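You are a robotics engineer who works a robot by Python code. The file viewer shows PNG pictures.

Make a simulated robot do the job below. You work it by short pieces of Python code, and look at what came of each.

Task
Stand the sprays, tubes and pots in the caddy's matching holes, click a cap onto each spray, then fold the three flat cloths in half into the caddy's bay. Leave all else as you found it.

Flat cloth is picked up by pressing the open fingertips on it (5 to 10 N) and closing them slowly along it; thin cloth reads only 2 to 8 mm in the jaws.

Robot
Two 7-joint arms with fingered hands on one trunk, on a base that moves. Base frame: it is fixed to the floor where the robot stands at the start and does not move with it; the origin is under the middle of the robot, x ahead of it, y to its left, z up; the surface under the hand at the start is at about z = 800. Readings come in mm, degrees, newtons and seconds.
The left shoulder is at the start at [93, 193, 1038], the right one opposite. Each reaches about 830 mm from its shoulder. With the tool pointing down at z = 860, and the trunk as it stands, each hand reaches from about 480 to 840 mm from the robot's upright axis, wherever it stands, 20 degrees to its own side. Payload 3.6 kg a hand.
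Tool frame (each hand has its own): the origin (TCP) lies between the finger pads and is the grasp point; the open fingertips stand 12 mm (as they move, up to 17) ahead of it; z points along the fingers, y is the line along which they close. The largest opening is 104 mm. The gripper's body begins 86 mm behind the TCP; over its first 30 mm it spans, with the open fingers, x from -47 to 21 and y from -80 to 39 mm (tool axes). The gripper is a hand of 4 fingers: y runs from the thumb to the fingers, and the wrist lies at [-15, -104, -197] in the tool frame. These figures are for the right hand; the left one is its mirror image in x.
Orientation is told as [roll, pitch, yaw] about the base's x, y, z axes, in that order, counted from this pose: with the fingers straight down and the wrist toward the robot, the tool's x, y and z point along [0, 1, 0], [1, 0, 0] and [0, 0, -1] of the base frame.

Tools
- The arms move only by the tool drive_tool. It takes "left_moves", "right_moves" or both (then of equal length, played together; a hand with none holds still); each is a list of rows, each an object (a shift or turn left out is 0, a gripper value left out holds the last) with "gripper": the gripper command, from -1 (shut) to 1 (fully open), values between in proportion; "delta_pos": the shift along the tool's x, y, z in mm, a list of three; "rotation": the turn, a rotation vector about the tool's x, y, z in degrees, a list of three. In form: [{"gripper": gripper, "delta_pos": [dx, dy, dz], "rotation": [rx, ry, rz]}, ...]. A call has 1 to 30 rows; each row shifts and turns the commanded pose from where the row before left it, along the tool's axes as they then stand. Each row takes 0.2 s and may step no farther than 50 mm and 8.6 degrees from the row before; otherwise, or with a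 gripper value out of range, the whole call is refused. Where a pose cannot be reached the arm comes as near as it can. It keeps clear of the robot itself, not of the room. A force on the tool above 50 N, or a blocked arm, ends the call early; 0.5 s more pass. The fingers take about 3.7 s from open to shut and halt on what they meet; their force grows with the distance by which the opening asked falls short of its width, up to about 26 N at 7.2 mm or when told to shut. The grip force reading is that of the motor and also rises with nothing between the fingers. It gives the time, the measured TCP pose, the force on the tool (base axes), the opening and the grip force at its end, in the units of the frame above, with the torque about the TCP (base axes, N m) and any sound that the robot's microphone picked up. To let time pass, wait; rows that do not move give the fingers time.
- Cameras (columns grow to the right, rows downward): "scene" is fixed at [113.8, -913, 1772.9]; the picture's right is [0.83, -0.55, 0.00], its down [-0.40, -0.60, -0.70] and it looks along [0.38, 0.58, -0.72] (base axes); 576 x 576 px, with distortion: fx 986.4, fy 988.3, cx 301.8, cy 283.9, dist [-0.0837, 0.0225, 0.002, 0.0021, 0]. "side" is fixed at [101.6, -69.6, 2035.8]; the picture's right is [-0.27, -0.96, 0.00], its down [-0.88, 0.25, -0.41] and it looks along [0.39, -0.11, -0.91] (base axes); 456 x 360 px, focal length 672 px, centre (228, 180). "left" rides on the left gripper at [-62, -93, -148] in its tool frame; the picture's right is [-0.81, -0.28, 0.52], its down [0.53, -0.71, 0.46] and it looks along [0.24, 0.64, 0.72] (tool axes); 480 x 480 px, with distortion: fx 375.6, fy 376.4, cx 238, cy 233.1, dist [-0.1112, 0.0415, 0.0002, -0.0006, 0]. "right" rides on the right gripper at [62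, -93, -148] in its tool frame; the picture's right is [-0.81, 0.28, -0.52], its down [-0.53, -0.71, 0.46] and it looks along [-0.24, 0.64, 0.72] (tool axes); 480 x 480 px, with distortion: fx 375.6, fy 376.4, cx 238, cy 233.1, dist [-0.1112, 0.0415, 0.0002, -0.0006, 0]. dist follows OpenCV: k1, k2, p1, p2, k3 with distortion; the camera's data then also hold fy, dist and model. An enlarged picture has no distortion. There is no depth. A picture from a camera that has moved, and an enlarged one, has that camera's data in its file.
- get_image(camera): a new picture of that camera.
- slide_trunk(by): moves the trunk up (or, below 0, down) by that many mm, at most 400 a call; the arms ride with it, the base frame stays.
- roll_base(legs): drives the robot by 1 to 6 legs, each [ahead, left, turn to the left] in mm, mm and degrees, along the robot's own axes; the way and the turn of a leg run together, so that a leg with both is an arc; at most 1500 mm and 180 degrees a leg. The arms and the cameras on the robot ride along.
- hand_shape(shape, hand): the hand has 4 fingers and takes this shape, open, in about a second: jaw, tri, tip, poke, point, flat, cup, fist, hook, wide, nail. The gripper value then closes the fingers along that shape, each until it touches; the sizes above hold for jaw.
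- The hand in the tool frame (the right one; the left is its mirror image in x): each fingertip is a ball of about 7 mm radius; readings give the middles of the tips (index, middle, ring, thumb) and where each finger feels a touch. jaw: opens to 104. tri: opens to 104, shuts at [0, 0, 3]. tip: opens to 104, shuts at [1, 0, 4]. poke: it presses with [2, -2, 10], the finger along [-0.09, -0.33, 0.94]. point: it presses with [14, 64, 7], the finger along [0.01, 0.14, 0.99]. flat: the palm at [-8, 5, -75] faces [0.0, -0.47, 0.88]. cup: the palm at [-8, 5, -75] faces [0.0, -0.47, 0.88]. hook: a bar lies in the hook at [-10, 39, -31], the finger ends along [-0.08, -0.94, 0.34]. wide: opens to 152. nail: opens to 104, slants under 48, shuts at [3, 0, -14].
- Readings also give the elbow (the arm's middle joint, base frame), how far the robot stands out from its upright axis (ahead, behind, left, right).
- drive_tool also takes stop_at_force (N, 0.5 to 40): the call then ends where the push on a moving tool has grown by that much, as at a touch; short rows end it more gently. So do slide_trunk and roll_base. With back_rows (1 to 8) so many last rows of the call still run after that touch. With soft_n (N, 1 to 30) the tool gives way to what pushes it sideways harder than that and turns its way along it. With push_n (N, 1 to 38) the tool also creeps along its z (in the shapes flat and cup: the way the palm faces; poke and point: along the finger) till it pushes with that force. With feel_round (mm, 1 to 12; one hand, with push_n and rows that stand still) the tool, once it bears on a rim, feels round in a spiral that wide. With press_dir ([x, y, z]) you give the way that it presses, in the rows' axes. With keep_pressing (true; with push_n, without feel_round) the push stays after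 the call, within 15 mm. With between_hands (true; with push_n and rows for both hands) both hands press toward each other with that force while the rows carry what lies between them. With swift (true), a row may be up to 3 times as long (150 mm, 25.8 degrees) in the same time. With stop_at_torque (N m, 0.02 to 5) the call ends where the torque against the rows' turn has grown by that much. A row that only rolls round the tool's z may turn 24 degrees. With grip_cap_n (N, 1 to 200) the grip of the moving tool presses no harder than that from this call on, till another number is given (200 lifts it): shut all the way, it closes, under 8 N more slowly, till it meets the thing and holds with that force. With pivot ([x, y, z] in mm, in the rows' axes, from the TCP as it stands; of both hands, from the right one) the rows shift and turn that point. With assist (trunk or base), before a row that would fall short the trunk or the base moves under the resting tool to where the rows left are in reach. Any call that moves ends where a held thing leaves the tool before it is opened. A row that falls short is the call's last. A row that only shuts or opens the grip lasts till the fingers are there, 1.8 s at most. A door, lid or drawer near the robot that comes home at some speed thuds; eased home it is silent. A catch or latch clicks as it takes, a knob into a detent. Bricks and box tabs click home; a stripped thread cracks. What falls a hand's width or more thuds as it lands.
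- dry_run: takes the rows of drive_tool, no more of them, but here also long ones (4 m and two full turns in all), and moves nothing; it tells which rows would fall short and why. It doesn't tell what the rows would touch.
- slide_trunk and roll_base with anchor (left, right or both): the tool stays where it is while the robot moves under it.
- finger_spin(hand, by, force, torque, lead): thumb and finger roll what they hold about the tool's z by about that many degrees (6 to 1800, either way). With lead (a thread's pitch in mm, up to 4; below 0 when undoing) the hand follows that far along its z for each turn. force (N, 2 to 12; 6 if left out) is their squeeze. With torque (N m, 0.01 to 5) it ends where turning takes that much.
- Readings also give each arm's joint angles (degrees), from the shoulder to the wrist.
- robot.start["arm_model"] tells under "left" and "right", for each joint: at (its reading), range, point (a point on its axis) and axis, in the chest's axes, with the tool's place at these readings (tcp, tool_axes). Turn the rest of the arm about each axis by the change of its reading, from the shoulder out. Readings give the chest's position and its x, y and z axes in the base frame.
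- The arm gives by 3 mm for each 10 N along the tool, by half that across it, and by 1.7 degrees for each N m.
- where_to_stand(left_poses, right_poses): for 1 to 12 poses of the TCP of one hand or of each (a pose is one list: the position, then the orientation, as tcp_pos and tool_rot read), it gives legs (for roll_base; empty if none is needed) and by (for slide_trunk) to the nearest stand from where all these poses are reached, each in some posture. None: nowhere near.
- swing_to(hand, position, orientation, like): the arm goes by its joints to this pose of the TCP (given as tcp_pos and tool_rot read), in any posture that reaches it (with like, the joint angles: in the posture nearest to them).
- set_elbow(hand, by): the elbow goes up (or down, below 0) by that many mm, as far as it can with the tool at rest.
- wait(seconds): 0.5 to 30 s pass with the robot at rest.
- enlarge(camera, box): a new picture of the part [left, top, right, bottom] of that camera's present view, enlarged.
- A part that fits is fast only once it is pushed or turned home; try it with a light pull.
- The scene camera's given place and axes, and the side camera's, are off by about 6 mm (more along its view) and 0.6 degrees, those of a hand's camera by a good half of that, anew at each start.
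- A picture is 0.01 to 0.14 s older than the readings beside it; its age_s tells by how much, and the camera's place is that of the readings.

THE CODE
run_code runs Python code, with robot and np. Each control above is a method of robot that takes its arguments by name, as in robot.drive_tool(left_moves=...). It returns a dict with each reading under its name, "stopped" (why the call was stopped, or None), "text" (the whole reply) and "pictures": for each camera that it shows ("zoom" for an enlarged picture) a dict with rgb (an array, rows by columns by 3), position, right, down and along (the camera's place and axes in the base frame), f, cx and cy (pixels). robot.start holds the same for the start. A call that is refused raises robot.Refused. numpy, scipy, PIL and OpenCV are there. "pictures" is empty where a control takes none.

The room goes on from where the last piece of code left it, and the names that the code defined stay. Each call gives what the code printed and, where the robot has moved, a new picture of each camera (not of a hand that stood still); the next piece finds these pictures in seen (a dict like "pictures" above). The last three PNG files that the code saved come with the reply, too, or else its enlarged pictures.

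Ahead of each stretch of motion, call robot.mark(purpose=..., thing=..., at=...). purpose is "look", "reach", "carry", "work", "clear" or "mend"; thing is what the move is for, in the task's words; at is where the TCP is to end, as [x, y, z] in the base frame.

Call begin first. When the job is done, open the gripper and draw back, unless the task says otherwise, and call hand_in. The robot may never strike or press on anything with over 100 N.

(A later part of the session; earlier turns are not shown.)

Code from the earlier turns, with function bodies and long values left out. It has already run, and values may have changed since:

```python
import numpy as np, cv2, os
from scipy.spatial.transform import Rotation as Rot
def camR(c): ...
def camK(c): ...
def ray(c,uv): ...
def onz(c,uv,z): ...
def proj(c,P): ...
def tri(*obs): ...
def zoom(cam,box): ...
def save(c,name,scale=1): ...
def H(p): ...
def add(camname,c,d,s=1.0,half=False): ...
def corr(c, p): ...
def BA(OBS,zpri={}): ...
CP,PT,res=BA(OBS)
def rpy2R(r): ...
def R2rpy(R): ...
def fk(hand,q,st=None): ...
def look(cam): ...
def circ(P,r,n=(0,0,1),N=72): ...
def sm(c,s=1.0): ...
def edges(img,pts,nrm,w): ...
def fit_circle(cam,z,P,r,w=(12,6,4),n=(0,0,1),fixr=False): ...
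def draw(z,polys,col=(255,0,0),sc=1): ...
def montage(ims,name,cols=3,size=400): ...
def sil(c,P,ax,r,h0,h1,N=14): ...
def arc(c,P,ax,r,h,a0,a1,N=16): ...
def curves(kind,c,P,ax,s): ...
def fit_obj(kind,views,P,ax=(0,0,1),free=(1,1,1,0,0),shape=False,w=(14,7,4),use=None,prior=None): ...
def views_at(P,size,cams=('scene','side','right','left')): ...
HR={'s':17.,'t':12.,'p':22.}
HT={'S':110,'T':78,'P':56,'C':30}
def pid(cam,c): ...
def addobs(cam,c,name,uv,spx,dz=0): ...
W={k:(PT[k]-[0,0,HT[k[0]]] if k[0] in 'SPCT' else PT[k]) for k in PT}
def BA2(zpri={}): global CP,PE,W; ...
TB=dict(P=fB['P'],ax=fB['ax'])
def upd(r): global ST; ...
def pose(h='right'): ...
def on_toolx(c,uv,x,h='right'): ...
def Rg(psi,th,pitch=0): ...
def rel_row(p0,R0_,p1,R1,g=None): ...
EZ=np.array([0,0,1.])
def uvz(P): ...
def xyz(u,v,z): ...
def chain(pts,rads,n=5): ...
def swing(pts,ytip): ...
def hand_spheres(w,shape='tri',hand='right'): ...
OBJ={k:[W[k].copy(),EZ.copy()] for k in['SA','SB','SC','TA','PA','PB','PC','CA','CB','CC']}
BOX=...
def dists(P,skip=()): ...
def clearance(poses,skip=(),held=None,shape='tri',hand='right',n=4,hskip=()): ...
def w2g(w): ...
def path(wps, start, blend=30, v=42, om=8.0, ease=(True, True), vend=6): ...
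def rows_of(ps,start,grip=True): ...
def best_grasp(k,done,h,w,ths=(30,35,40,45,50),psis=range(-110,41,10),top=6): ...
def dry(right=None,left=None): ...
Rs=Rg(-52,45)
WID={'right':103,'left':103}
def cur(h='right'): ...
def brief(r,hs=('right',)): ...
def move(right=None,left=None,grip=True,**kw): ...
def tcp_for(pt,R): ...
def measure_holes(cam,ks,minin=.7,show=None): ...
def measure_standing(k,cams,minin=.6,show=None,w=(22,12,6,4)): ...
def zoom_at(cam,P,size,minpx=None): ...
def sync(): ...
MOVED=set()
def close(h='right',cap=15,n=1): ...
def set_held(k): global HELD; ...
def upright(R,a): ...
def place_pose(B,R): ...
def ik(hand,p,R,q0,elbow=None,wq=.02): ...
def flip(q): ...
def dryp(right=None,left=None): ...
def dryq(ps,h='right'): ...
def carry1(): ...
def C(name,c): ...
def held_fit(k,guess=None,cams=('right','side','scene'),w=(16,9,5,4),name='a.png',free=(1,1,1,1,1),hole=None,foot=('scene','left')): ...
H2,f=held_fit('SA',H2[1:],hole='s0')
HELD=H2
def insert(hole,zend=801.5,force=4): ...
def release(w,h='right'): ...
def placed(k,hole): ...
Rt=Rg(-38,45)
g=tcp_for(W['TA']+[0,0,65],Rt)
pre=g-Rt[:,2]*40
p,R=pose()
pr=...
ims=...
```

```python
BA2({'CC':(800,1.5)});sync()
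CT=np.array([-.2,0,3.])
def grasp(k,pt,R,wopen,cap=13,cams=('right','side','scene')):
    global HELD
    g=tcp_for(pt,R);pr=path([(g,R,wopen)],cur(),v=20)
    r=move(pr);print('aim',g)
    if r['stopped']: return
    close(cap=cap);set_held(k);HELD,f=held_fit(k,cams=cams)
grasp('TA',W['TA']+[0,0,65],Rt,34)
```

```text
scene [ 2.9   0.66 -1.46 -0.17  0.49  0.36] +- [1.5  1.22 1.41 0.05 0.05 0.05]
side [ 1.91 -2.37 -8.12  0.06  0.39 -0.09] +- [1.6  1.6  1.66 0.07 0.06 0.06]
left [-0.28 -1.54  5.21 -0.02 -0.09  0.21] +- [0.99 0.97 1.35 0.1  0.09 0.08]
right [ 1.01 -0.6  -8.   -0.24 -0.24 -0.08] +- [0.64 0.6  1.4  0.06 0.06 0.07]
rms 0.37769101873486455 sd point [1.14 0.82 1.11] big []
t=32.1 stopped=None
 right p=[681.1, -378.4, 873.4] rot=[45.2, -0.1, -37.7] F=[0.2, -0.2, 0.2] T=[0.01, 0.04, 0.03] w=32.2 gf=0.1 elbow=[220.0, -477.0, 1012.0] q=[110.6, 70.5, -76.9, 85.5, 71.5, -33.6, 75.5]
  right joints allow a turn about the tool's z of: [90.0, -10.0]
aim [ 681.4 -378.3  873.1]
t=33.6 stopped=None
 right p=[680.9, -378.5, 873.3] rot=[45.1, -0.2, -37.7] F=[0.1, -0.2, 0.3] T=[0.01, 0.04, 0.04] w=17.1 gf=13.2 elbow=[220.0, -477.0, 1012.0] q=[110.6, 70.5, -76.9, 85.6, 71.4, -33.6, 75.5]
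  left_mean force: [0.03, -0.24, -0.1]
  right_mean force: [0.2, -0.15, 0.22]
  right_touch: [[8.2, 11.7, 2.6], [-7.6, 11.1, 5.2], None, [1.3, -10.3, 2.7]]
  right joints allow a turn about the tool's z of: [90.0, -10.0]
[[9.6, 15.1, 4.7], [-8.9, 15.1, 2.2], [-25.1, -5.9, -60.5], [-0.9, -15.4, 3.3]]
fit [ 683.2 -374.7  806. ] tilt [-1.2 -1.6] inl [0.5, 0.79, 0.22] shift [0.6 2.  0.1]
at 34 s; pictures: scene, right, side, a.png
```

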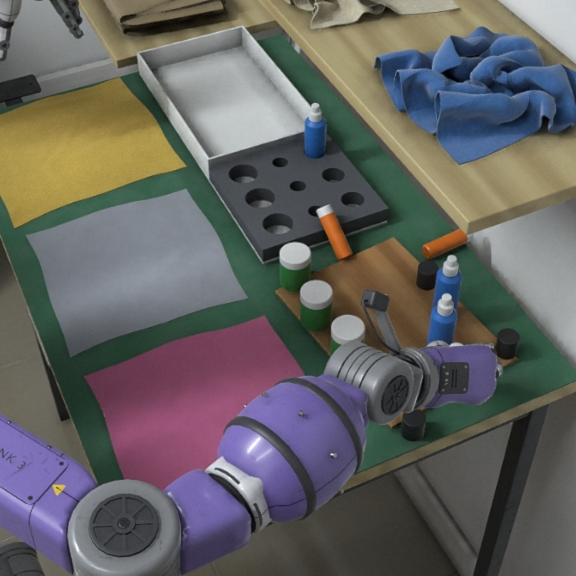

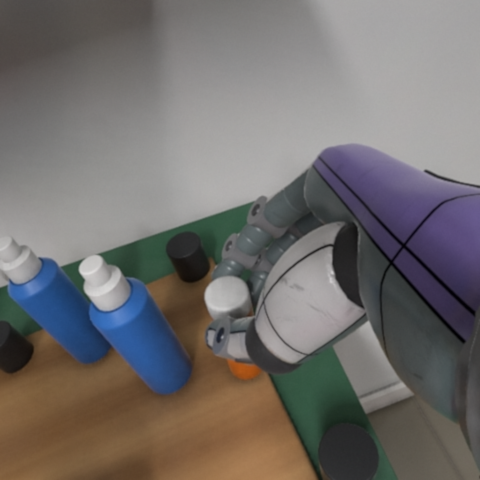

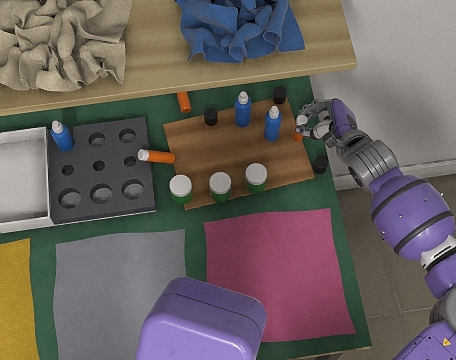

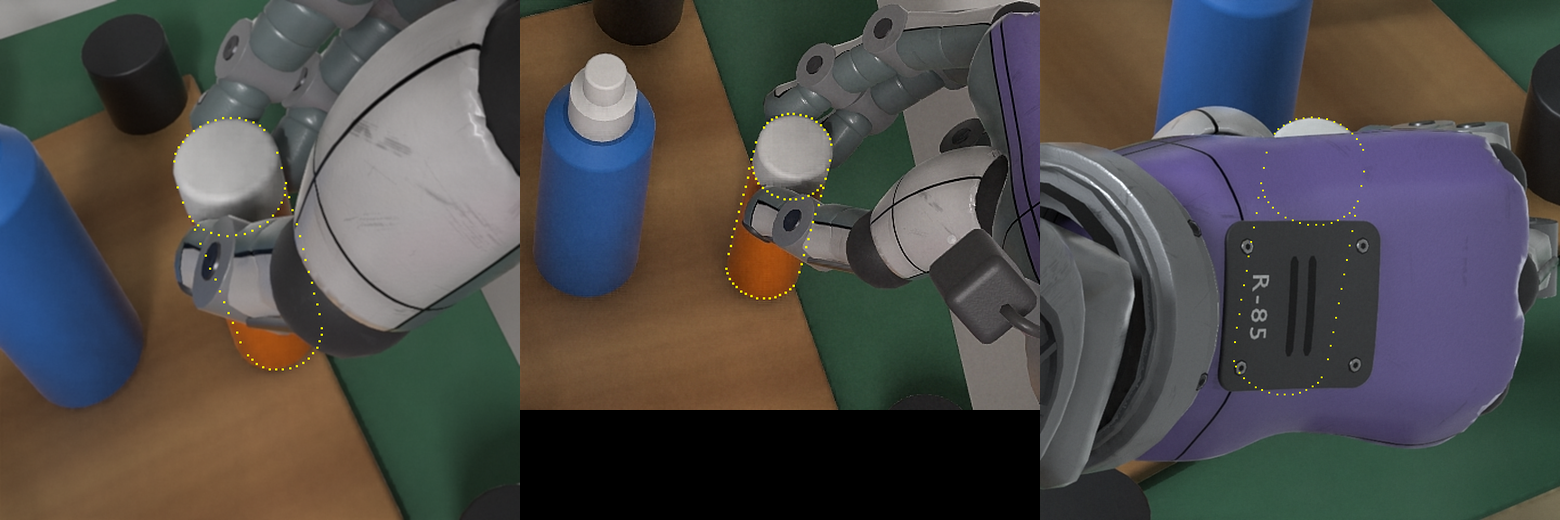

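```python
def hover_fit(k,hole,**kw):
    global HELD
    HELD,f=held_fit(k,hole=hole,**kw);return f
hov,Rh=place_pose(W['t0']+[0,0,7],Rg(-55,45));p,R=pose()
pr=path([(p+[-8,-4,55],R),(np.array([630,-320,955.]),Rg(-42,45)),(np.array([655,-40,955.]),Rh),(hov+[0,0,22],Rh),(hov,Rh)],cur(),blend=[30,70,80,18],v=46)
print(len(pr),clearance(pr[1:],skip=('TA',),held=HELD,n=7))
print(clearance([(hov-[0,0,31],Rh,40)],skip=('TA',)))
if dryp(pr):
    robot.mark(purpose='carry',thing='tube',at=(hov-[0,0,31]).tolist())
    r=move(pr,grip=False);f=hover_fit('TA','t0')
```

```text
15 [(10, 'held-caddy', ''), (19, 'held-bayR', ''), (26, 'held-PA', ''), (26, 'held-PC', ''), (27, 'SA', 'index'), (28, 'held-PB', ''), (29, 'held-SC', '')]
[(16, 'SA', 'index'), (21, 'bayR', 'thumb'), (30, 'caddy', 'middle'), (58, 'table', 'middle')]
every row is in reach
t=37.0 stopped=None
 right p=[726.0, 92.6, 903.3] rot=[43.1, -0.2, -55.1] F=[0.2, 0.4, 0.3] T=[-0.04, 0.06, -0.06] w=16.2 gf=13.1 elbow=[403.0, -156.0, 1021.0] q=[122.1, -1.4, -84.1, 65.0, 30.5, -83.4, 137.6]
  right_touch: [[8.2, 11.2, 2.3], [-7.6, 10.7, 5.5], None, [0.8, -10.5, 3.1]]
  right joints allow a turn about the tool's z of: [40.0, -170.0]
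fit [729.8  95.9 836.6] tilt [-2.4 -1.1] inl [0.59, 0.47, 0.36, 0.42, 0.45] shift [2.4 1.7 0.7]
foot-hole [2.88, 1.92, 7.06]
at 37 s; pictures: scene, right, side, a.png
```

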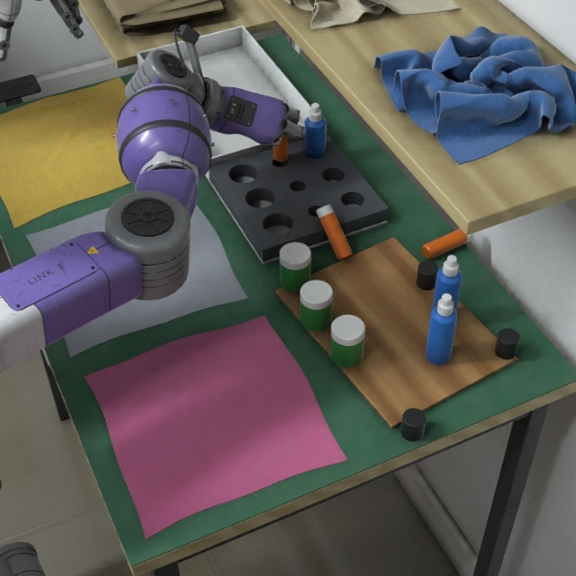

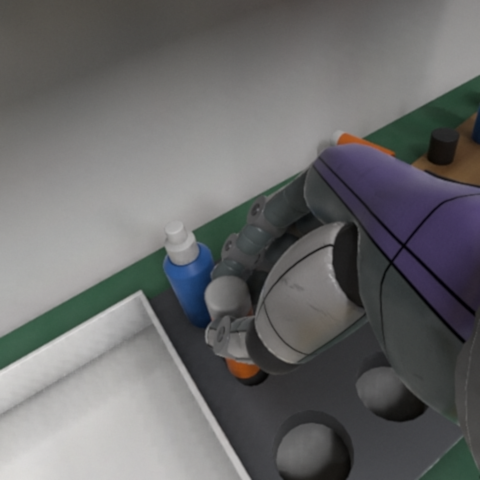

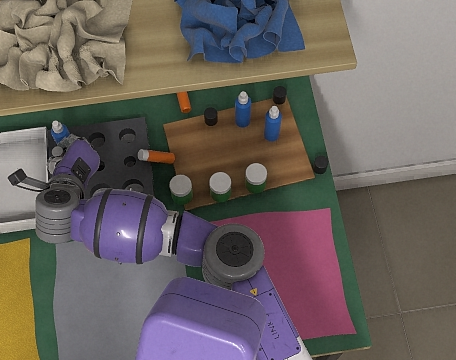

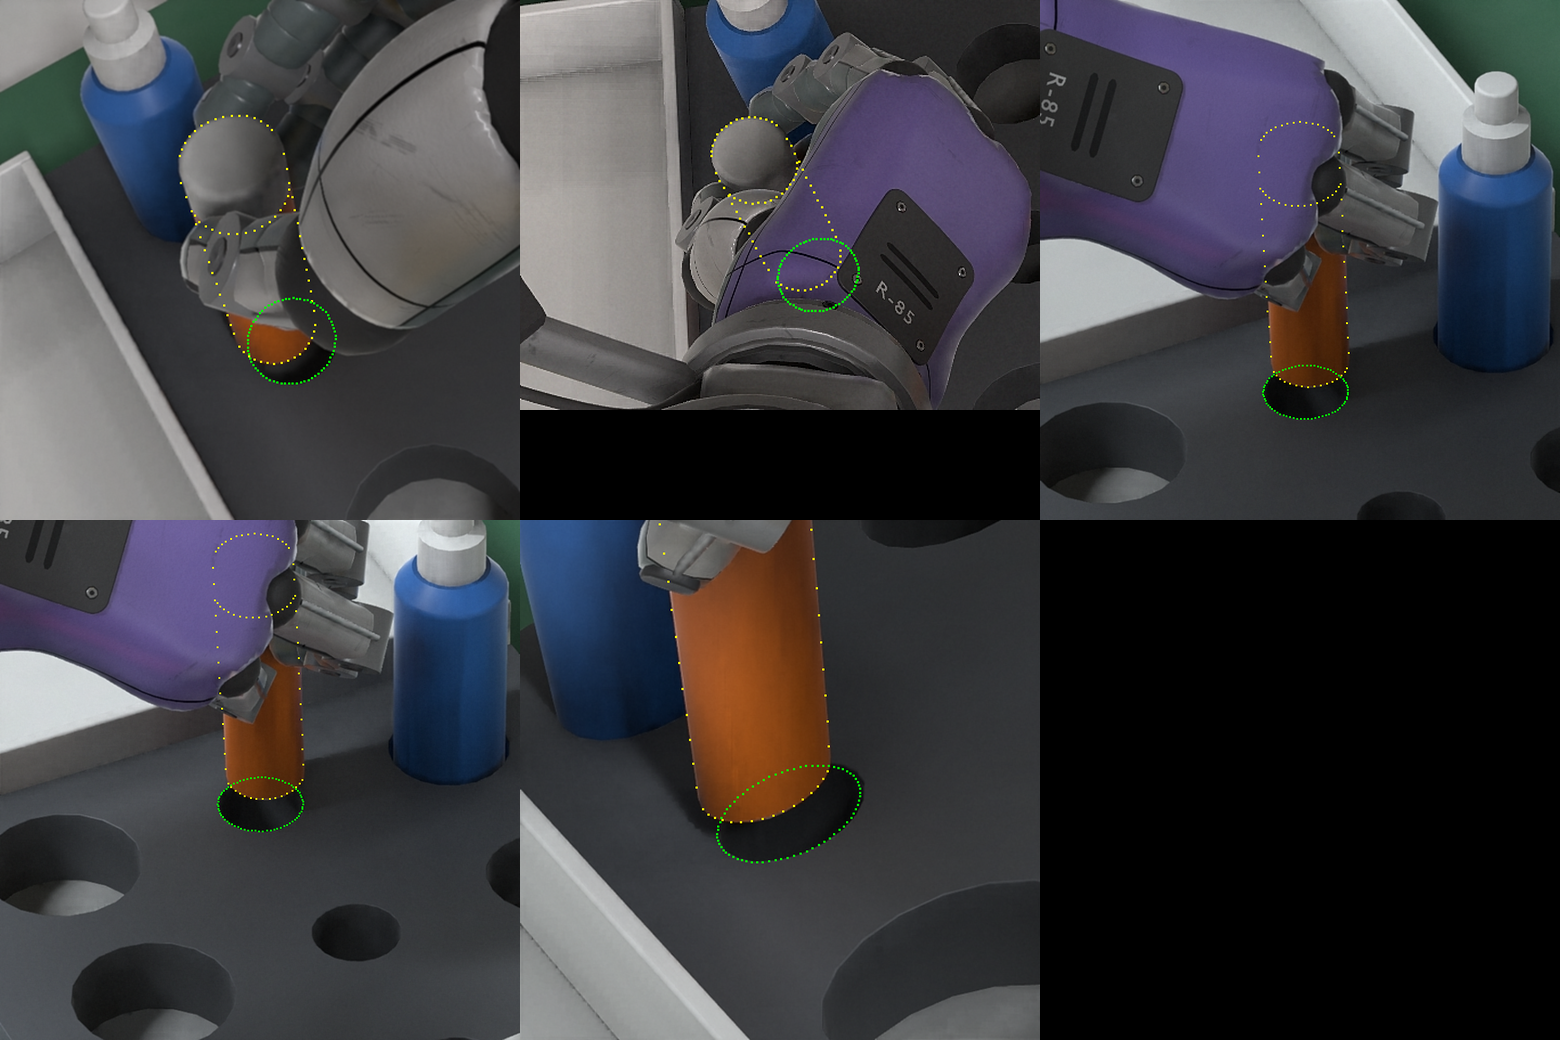

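```python
def creep(deg):
    global HELD
    k,b,a=HELD;s=np.sign(a[0]);Q=Rot.from_rotvec([0,np.radians(deg)*s,0]).as_matrix()
    a2=Q@a
    assert abs(a2[0])<=abs(a[0])+1e-9
    HELD=(k,CT+Q@(b-CT),a2)
creep(.4)
r=insert('t0',802.5)
```

```text
t=39.4 stopped=stopped in row 8 (right hand): the force on the tool changed by as much as was asked; the commanded pose now lies on the row's line, as far along as the tool got
 right p=[725.2, 91.8, 873.0] rot=[40.1, 0.1, -55.0] F=[-0.1, 0.0, 1.2] T=[-0.01, -0.03, 0.01] w=15.4 gf=12.4 elbow=[402.0, -150.0, 1012.0] q=[120.5, -2.6, -86.0, 62.1, 31.7, -82.0, 136.7]
  right_touch: [[8.0, 11.5, 3.0], [-5.9, 11.6, 5.6], None, [1.1, -9.0, 2.6]]
  right joints allow a turn about the tool's z of: [40.0, -170.0]
  stopped in row 8 (right hand): the force on the tool changed by as much as was asked; the commanded pose now lies on the row's line, as far along as the tool got
foot now [ -0.6  -0.3 806.1]
at 39 s; pictures: scene, right, side
```

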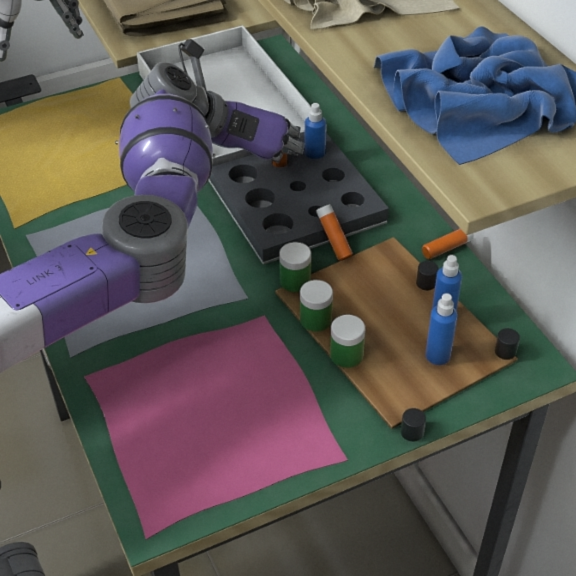

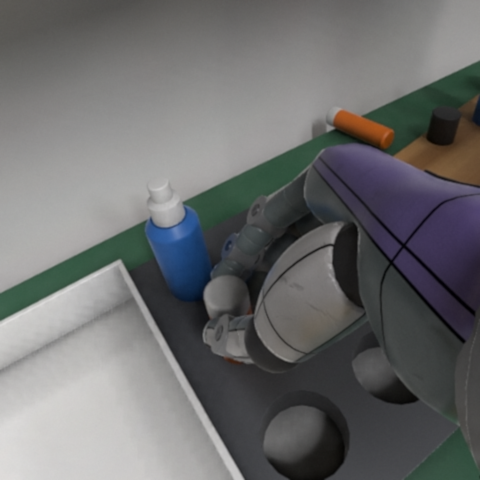

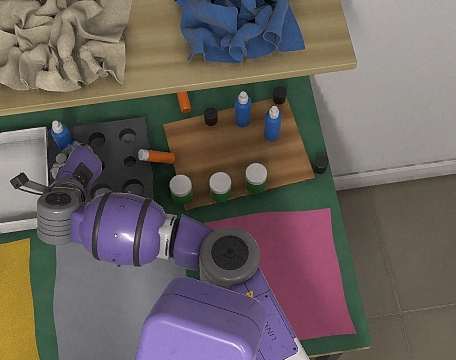

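```python
def reach_path(vias,g,R,wopen,back=55,wfar=None,blend=None,v=46):
    wf=wfar or wopen+10
    wps=list(vias)+[(g-R[:,2]*back,R,wf),(g,R,wopen)]
    return path(wps,cur(),blend=blend or [35]+[80]*(len(vias)-1)+[30],v=v,vend=5)
def take(k,pr,thing,cap=13,fit=True):
    global HELD
    if not dryp(pr): return False
    robot.mark(purpose='reach',thing=thing,at=pr[-1][0].tolist())
    r=move(pr);print('aim',pr[-1][0])
    if r['stopped'] or np.linalg.norm(pose()[0]-pr[-1][0])>2.5: print('NOT THERE');return False
    r=close(cap=cap);set_held(k)
    if fit: HELD,f=held_fit(k)
    return True
placed('TA','t0');p,R=pose()
robot.mark(purpose='clear',thing='tube',at=(p-R[:,2]*55).tolist());release(36)
g=tcp_for(W['SC']+[0,0,68],Rs)
pr=reach_path([(p-R[:,2]*65,R,38),(np.array([625,-200,945.]),Rs,54)],g,Rs,46,back=75)
print(len(pr),clearance(pr[2:],n=6));print(clearance(pr,skip=('SC','TA')))
```

```text
open 34.4 [-0.1, 0.1, 0.5]
15 [(7, 'SC', 'thumb'), (48, 'SB', 'thumb'), (53, 'CB', 'middle'), (56, 'PC', 'thumb'), (57, 'board', 'middle'), (60, 'TB', 'middle')]
[(25, 'SA', 'index'), (34, 'bayR', 'thumb'), (40, 'caddy', 'middle'), (48, 'SB', 'thumb')]
at 41 s; pictures: scene, right, side
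```

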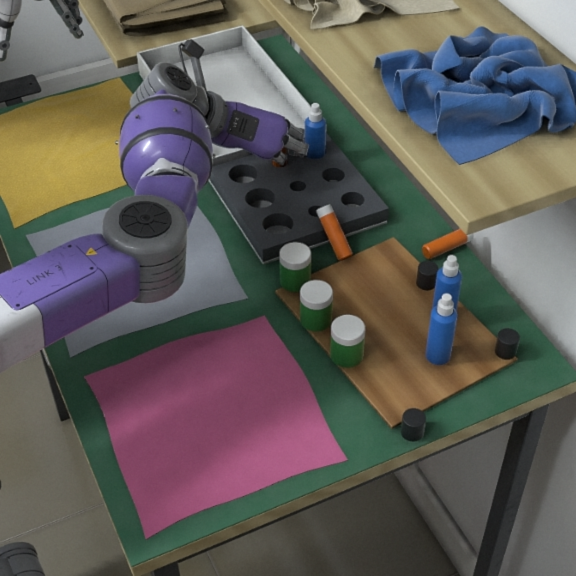

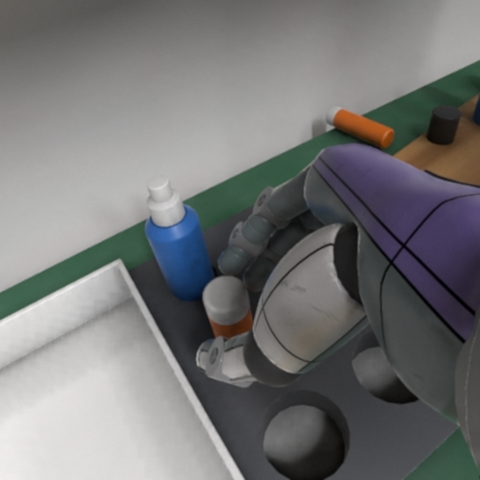

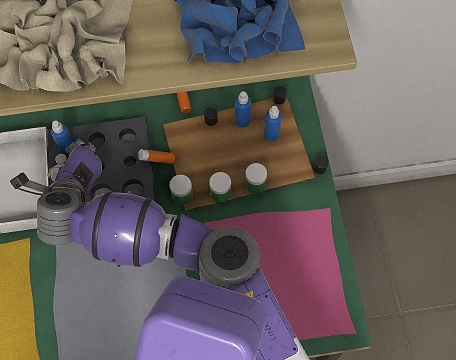

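```python
pr=reach_path([(p-R[:,2]*65,R,38),(np.array([625,-200,945.]),Rs,56)],g,Rs,50,back=80,wfar=58)
if take('SC',pr,'spray'):
    hov,Rh=place_pose(W['s1']+[0,0,7],Rs);p,R=pose()
    pr=path([(p+[-3,6,55],R),(np.array([700,-215,935.]),Rh),(xyz(765,30,hov[2]+22),Rh),(hov+[0,0,14],Rh),(hov,Rh)],cur(),blend=[30,60,50,12],v=44)
    print(len(pr),clearance(pr[1:],skip=('SC',),held=HELD,n=7))
    print(clearance([(hov-[0,0,31],Rh,50)],skip=('SC',)))
```

```text
every row is in reach
t=44.3 stopped=None
 right p=[702.1, -326.2, 875.6] rot=[44.7, 0.0, -52.0] F=[-0.2, 0.0, 0.1] T=[0.0, 0.0, -0.01] w=49.8 gf=0.0 elbow=[257.0, -457.0, 1005.0] q=[111.9, 62.8, -77.4, 94.0, 41.4, -51.0, 113.6]
  right joints allow a turn about the tool's z of: [100.0, -130.0]
aim [ 701.6 -325.9  876.3]
t=46.0 stopped=None
 right p=[702.1, -326.0, 875.4] rot=[44.7, 0.0, -52.0] F=[0.0, 0.4, 0.4] T=[-0.04, 0.04, -0.07] w=26.3 gf=13.3 elbow=[257.0, -457.0, 1005.0] q=[111.9, 62.7, -77.4, 94.0, 41.3, -51.0, 113.6]
  left_mean force: [0.06, -0.01, -0.14]
  right_mean force: [-0.27, 0.35, 0.37]
  right_touch: [[7.1, 15.1, 3.0], [-7.6, 14.4, 3.7], None, [-0.4, -15.6, 1.4]]
  right joints allow a turn about the tool's z of: [100.0, -130.0]
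[[9.5, 18.7, 4.8], [-9.7, 19.4, 2.8], [-25.2, -7.6, -60.4], [-0.5, -20.7, 3.0]]
fit [ 703.3 -324.3  806.3] tilt [-1.2 -0.2] inl [0.75, 0.86, 0.26] shift [0.2 0.4 0.3]
12 [(9, 'held-caddy', ''), (19, 'held-SB', ''), (23, 'shelf', 'cam'), (25, 'SB', 'index'), (27, 'held-TB', ''), (30, 'SA', 'thumb'), (30, 'held-SA', '')]
[(22, 'SA', 'thumb'), (31, 'caddy', 'middle'), (35, 'TA', 'thumb'), (43, 'TB', 'ring')]
at 46 s; pictures: scene, right, side, a.png
```

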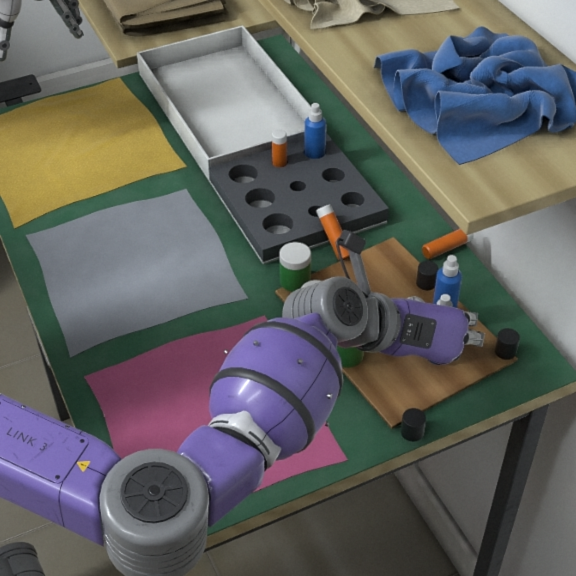

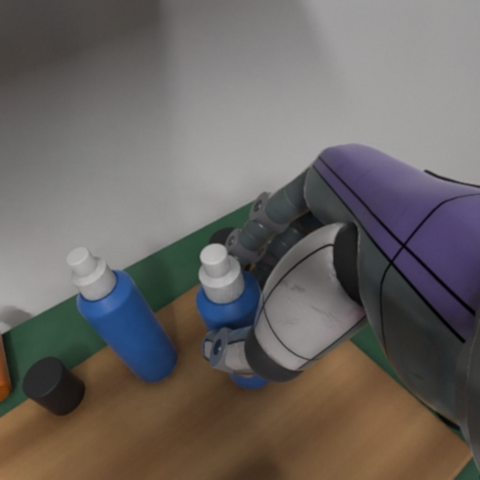

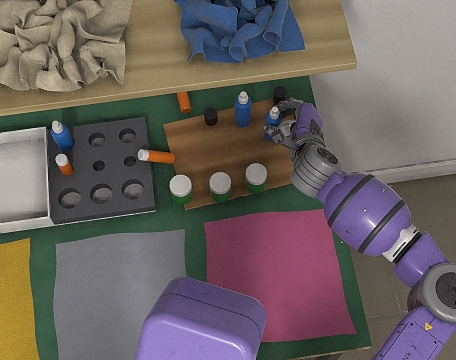

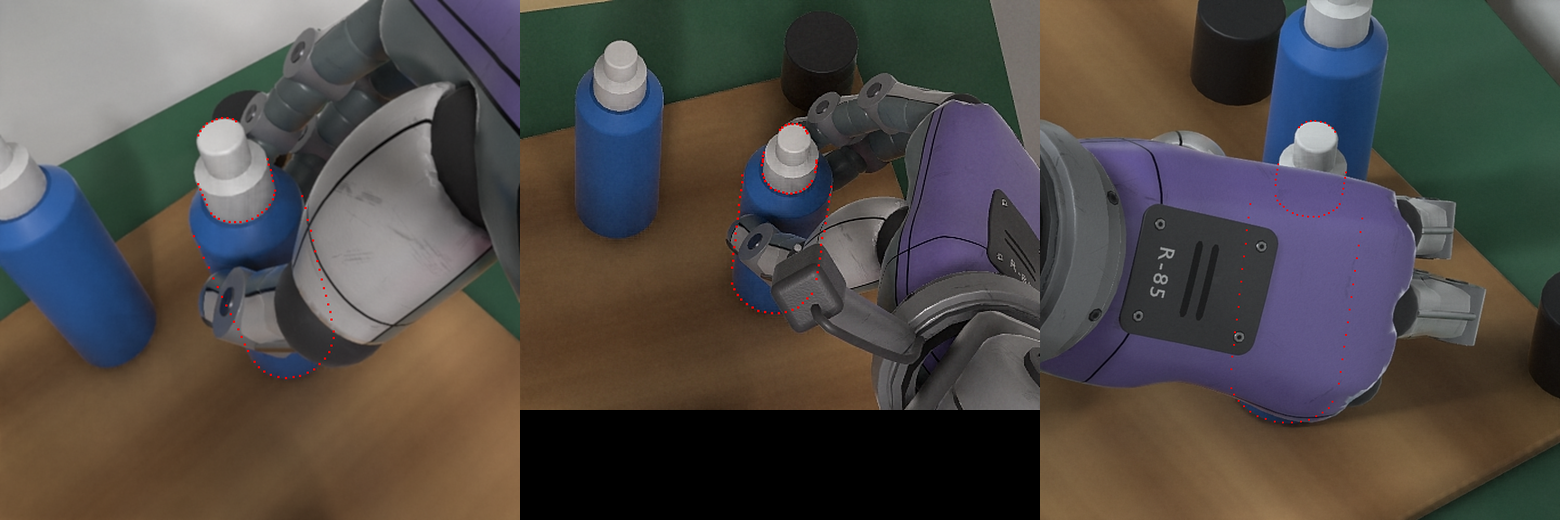

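```python
def carry(k,hole,pr,thing):
    if not dryp(pr): return None
    robot.mark(purpose='carry',thing=thing,at=(pr[-1][0]-[0,0,31]).tolist())
    r=move(pr,grip=False)
    return hover_fit(k,hole)
f=carry('SC','s1',pr,'spray')
```

```text
every row is in reach
t=48.8 stopped=None
 right p=[778.1, 24.5, 906.7] rot=[43.9, 0.9, -52.1] F=[0.0, 0.2, -0.5] T=[-0.03, 0.02, -0.02] w=24.1 gf=12.8 elbow=[405.0, -200.0, 1020.0] q=[121.7, 6.6, -81.8, 60.9, 33.0, -71.2, 128.1]
  right_touch: [[6.9, 14.2, 2.4], [-7.5, 15.1, 4.0], None, [0.0, -15.9, 3.5]]
  right joints allow a turn about the tool's z of: [40.0, -130.0]
fit [779.   28.  837.7] tilt [-0.9 -1.1] inl [0.62, 0.55, 0.42, 0.33] shift [1.  1.6 0.1]
foot-hole [1.01, 2.9, 8.26]
at 49 s; pictures: scene, right, side, a.png
```

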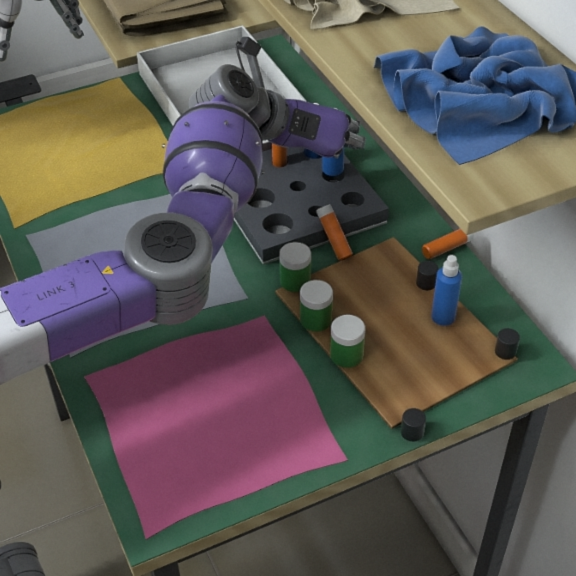

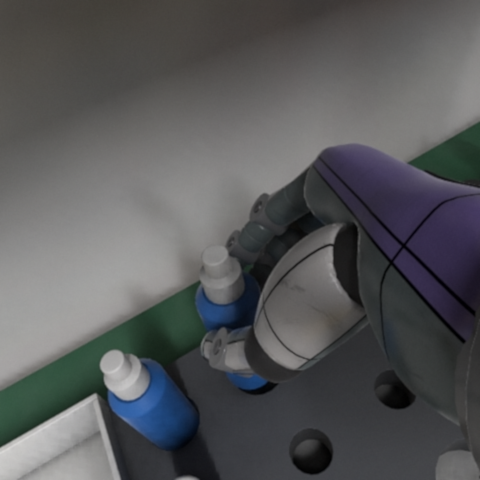

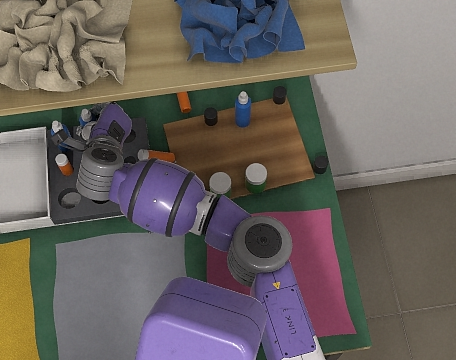

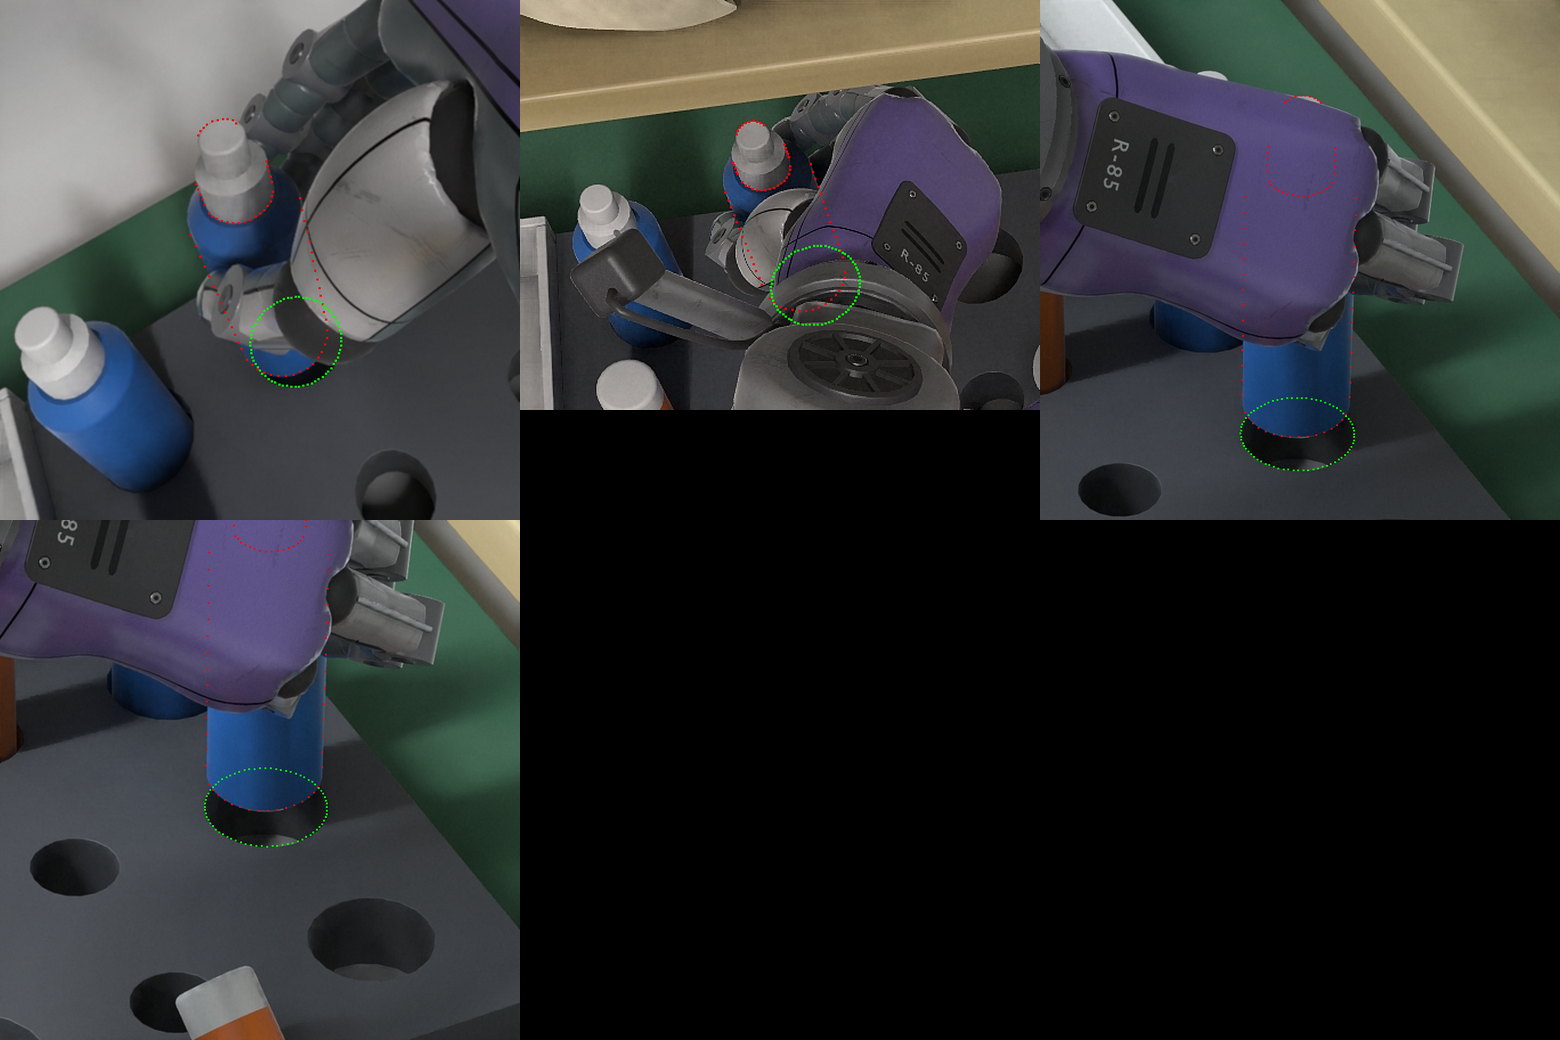

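```python
def foot_z(): p,R=pose();return (R@HELD[1]+p)[2]
creep(.2);r=insert('s1',802.5)
if foot_z()<807.5:
    placed('SC','s1');p,R=pose()
    robot.mark(purpose='clear',thing='spray',at=(p-R[:,2]*55).tolist());release(48)
    g=tcp_for(W['SB']+[0,0,68],Rs)
    pr=reach_path([(p-R[:,2]*75,R,50),(np.array([690,-190,935.]),Rs,56)],g,Rs,50,back=75,wfar=58)
    print(len(pr),clearance(pr[2:],n=6));print(clearance(pr,skip=('SC','SB')))
```

```text
t=51.5 stopped=stopped in row 8 (right hand): the force on the tool changed by as much as was asked; the commanded pose now lies on the row's line, as far along as the tool got
 right p=[778.2, 22.7, 874.8] rot=[42.5, 0.4, -52.1] F=[0.1, 0.5, 1.4] T=[-0.07, 0.05, -0.05] w=24.4 gf=13.0 elbow=[404.0, -196.0, 1004.0] q=[118.8, 6.0, -82.5, 59.5, 30.7, -69.9, 128.3]
  right_touch: [[8.2, 15.1, 2.7], [-5.4, 14.9, 3.8], None, [0.0, -15.6, 3.5]]
  right joints allow a turn about the tool's z of: [30.0, -130.0]
  stopped in row 8 (right hand): the force on the tool changed by as much as was asked; the commanded pose now lies on the row's line, as far along as the tool got
foot now [  0.3  -0.3 805.7]
open 47.3 [-0.1, 0.3, 0.4]
13 [(9, 'SB', 'thumb'), (38, 'shelf', 'cam'), (46, 'CB', 'middle'), (48, 'SC', 'thumb'), (50, 'CA', 'thumb'), (57, 'board', 'middle')]
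[(32, 'SA', 'thumb'), (38, 'shelf', 'cam'), (39, 'TA', 'thumb'), (41, 'caddy', 'middle')]
at 53 s; pictures: scene, right, side
```

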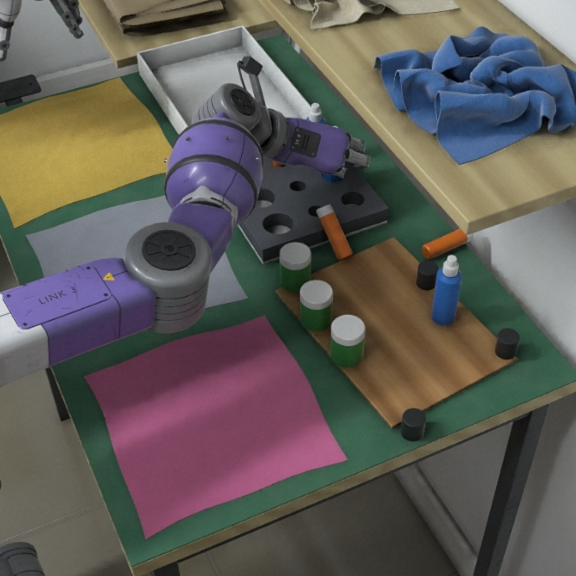

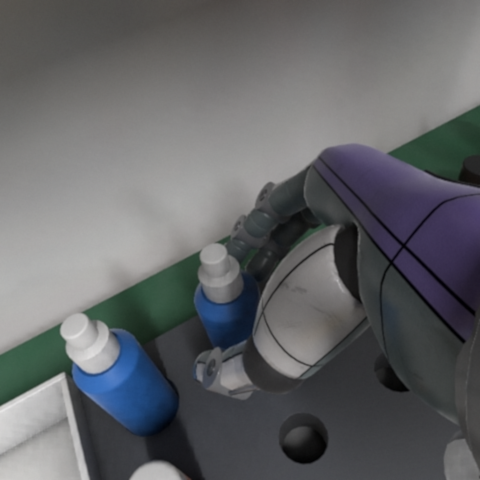

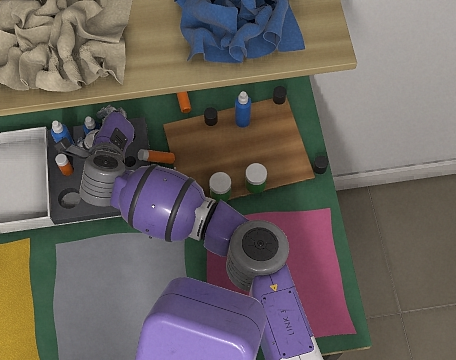

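```python
if take('SB',pr,'spray'):
    creep(1.3)
    hov,Rh=place_pose(W['s2']+[0,0,7],Rs);p,R=pose()
    pr=path([(p+[-3,4,52],R),(hov+[-3,-20,20],Rh),(hov+[0,0,10],Rh),(hov,Rh)],cur(),blend=[25,30,10],v=42)
    cl=clearance(pr[1:],skip=('SB',),held=HELD,n=7);print(len(pr),cl)
    print(clearance([(hov-[0,0,31],Rh,50)],skip=('SB',)))
    if cl[0][0]>=6 and cl[1][0]>=12: f=carry('SB','s2',pr,'spray')
```

```text
every row is in reach
t=55.9 stopped=None
 right p=[749.0, -277.5, 877.0] rot=[44.6, 0.2, -51.9] F=[0.1, 0.2, 0.2] T=[-0.02, 0.03, -0.02] w=50.4 gf=0.1 elbow=[308.0, -416.0, 998.0] q=[113.4, 50.7, -76.8, 83.9, 39.8, -53.5, 113.2]
  right joints allow a turn about the tool's z of: [80.0, -110.0]
aim [ 749.2 -277.2  876. ]
t=57.8 stopped=None
 right p=[749.2, -277.5, 876.8] rot=[44.6, 0.2, -52.0] F=[-0.1, 0.3, 0.2] T=[-0.01, 0.03, -0.02] w=22.4 gf=13.2 elbow=[308.0, -416.0, 998.0] q=[113.4, 50.7, -76.8, 83.9, 39.8, -53.6, 113.3]
  left_mean force: [0.13, -0.15, -0.12]
  right_mean force: [0.12, 0.16, 0.39]
  right_touch: [[7.8, 11.8, 4.3], [-8.3, 14.4, 4.6], None, [0.1, -18.5, 2.8]]
  right joints allow a turn about the tool's z of: [80.0, -110.0]
[[9.1, 16.6, 4.8], [-8.0, 18.0, 4.3], [-25.7, -7.0, -60.5], [0.0, -22.8, 2.7]]
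fit [ 750.4 -274.7  806.2] tilt [-1.4  0.5] inl [0.71, 0.74, 0.33] shift [-0.3  1.3  0.5]
10 [(9, 'held-caddy', ''), (18, 'shelf', 'cam'), (22, 'held-CA', ''), (30, 'held-SC', ''), (33, 'SC', 'thumb'), (34, 'held-TB', ''), (37, 'held-table', '')]
[(23, 'TB', 'ring'), (24, 'SC', 'thumb'), (32, 'caddy', 'middle'), (60, 'table', 'middle')]
every row is in reach
t=60.2 stopped=None
 right p=[771.2, -39.7, 906.8] rot=[42.8, 1.2, -52.0] F=[0.1, 0.0, -0.3] T=[-0.01, 0.06, 0.0] w=22.7 gf=13.1 elbow=[398.0, -259.0, 1013.0] q=[120.1, 17.5, -79.1, 71.2, 33.8, -72.5, 124.8]
  right_touch: [[8.1, 11.7, 2.5], [-8.4, 12.9, 5.4], None, [0.8, -18.5, 2.7]]
  right joints allow a turn about the tool's z of: [50.0, -140.0]
fit [771.4 -37.  837.5] tilt [-1.3  1.1] inl [0.69, 0.6, 0.4, 0.31] shift [ 0.3 -0.7  1.3]
foot-hole [1.09, -0.46, 8.13]
at 60 s; pictures: scene, right, side, a.png
```

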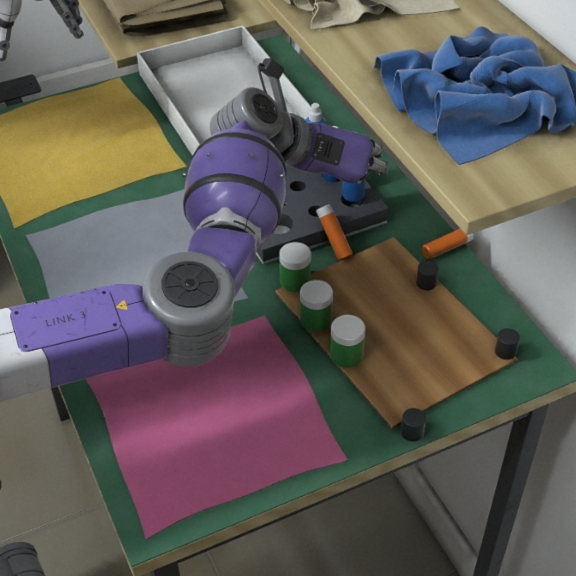

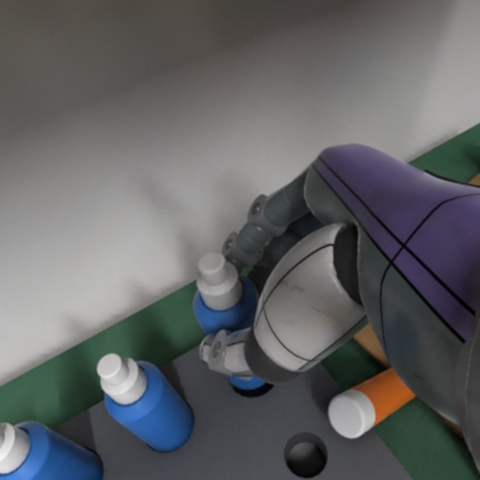

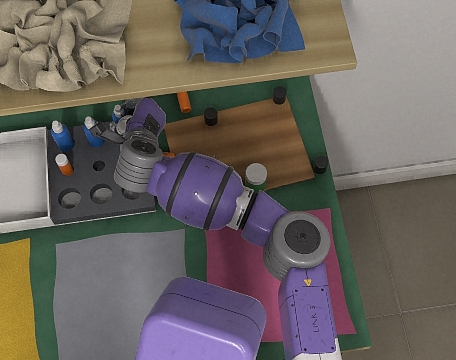

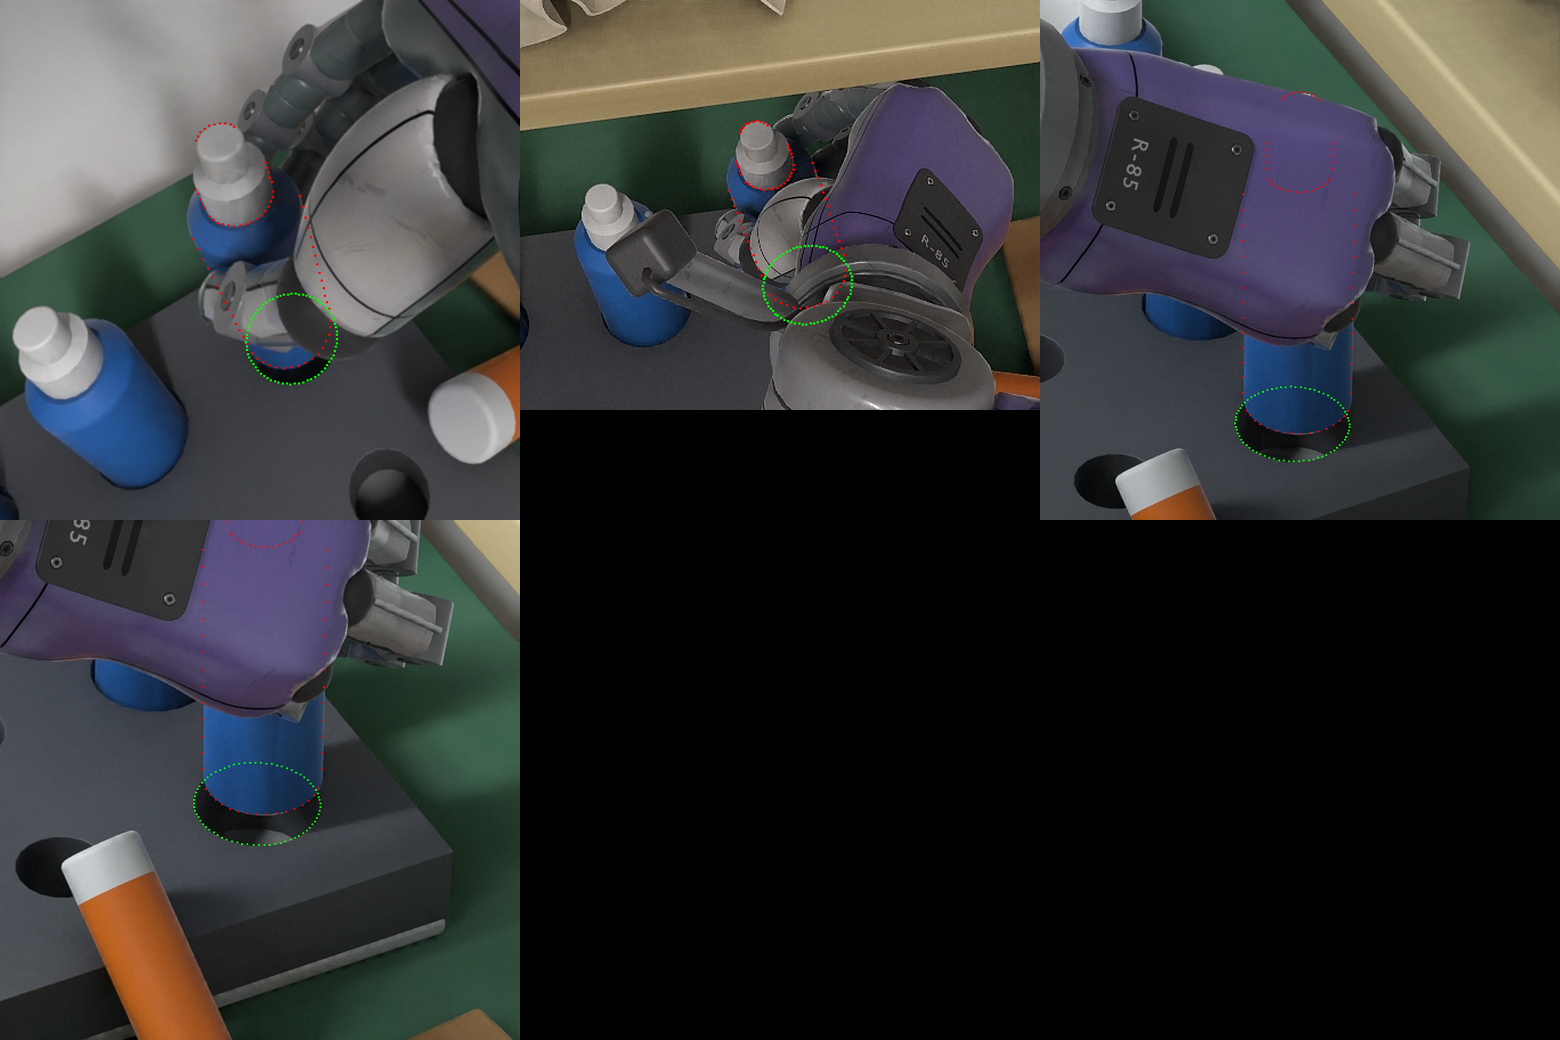

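```python
creep(.1);r=insert('s2',802.5)
if foot_z()<807.5:
    placed('SB','s2');p,R=pose()
    robot.mark(purpose='clear',thing='spray',at=(p-R[:,2]*55).tolist());release(48)
BOX['caddy']=([607,20,799],[808,215,829.5]);BOX['table']=([285,-345,760],[875,545,800.5])
b0=TB['P']+[0,0,2];v=views_at(b0+TB['ax']*40,120,('scene','right'));fB=fit_obj('T',v,b0,TB['ax'],free=(1,1,1,1,1));print(fB['P'],np.round(fB['ax'],3).tolist(),fB['inl'])
montage(fB['ims'],'a.png',2,500)
OBJ['TB']=[fB['P'],fB['ax']]
def tube_frame(a):
    ax=np.cross(EZ,a);s=np.linalg.norm(ax);return Rot.from_rotvec(ax/s*np.arctan2(s,a@EZ)).as_matrix()
QB=tube_frame(fB['ax']);out=[]
for h in(54,58,62,66):
    for ps in(10,0,-10,-20,-30,-40):
        for th in(35,45,55,65):
            R=QB@Rg(ps,th);g=tcp_for(fB['P']+fB['ax']*h,R)
            cl=clearance([(g-R[:,2]*d,R,36) for d in(0,15,30,50)],skip=('TB',),n=3);out.append((cl[0][0],h,ps,th,cl))
out.sort(key=lambda t:-t[0])
for o in out[:12]: print(o)
```

```text
t=62.6 stopped=stopped in row 8 (right hand): the force on the tool changed by as much as was asked; the commanded pose now lies on the row's line, as far along as the tool got
 right p=[771.0, -40.3, 876.0] rot=[42.3, 2.8, -52.0] F=[-0.1, 0.1, 1.2] T=[-0.03, 0.03, -0.01] w=23.0 gf=12.8 elbow=[396.0, -259.0, 1000.0] q=[117.5, 17.5, -79.9, 70.1, 33.4, -70.0, 126.0]
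  right_touch: [[7.1, 12.1, 2.9], [-8.9, 12.2, 4.2], None, [1.3, -17.4, 3.0]]
  right joints allow a turn about the tool's z of: [50.0, -140.0]
  stopped in row 8 (right hand): the force on the tool changed by as much as was asked; the commanded pose now lies on the row's line, as far along as the tool got
foot now [ -0.7   0.2 806.8]
open 48.2 [-0.2, -0.1, 0.5]
[ 708.2 -110.1  804.4] [-0.026, 0.72, 0.693] [0.89, 0.61]
(11, 66, -10, 45, [(11, 'caddy', 'thumb'), (12, 'SB', 'index'), (40, 'table', 'thumb')])
(11, 66, -10, 55, [(11, 'caddy', 'thumb'), (14, 'SB', 'index'), (40, 'table', 'thumb')])
(11, 66, -10, 65, [(11, 'caddy', 'thumb'), (15, 'SB', 'index'), (36, 'PA', 'thumb')])
(10, 66, 0, 55, [(10, 'SB', 'index'), (12, 'caddy', 'middle'), (16, 'shelf', 'wrist')])
(10, 66, 0, 65, [(10, 'caddy', 'middle'), (12, 'SB', 'index'), (19, 'shelf', 'wrist')])
(9, 62, 0, 55, [(9, 'caddy', 'middle'), (12, 'SB', 'index'), (17, 'shelf', 'wrist')])
(8, 58, 0, 45, [(8, 'caddy', 'middle'), (9, 'SB', 'index'), (20, 'shelf', 'wrist')])
(8, 62, 0, 65, [(8, 'caddy', 'middle'), (13, 'SB', 'index'), (21, 'shelf', 'wrist')])
(8, 62, -10, 35, [(8, 'caddy', 'thumb'), (9, 'SB', 'index'), (37, 'table', 'thumb')])
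(8, 62, -10, 45, [(8, 'caddy', 'thumb'), (13, 'SB', 'index'), (37, 'table', 'thumb')])
(8, 62, -10, 55, [(8, 'caddy', 'thumb'), (15, 'SB', 'index'), (37, 'table', 'thumb')])
(8, 62, -10, 65, [(8, 'caddy', 'thumb'), (17, 'SB', 'index'), (33, 'PA', 'thumb')])
at 64 s; pictures: scene, right, side, a.png
```

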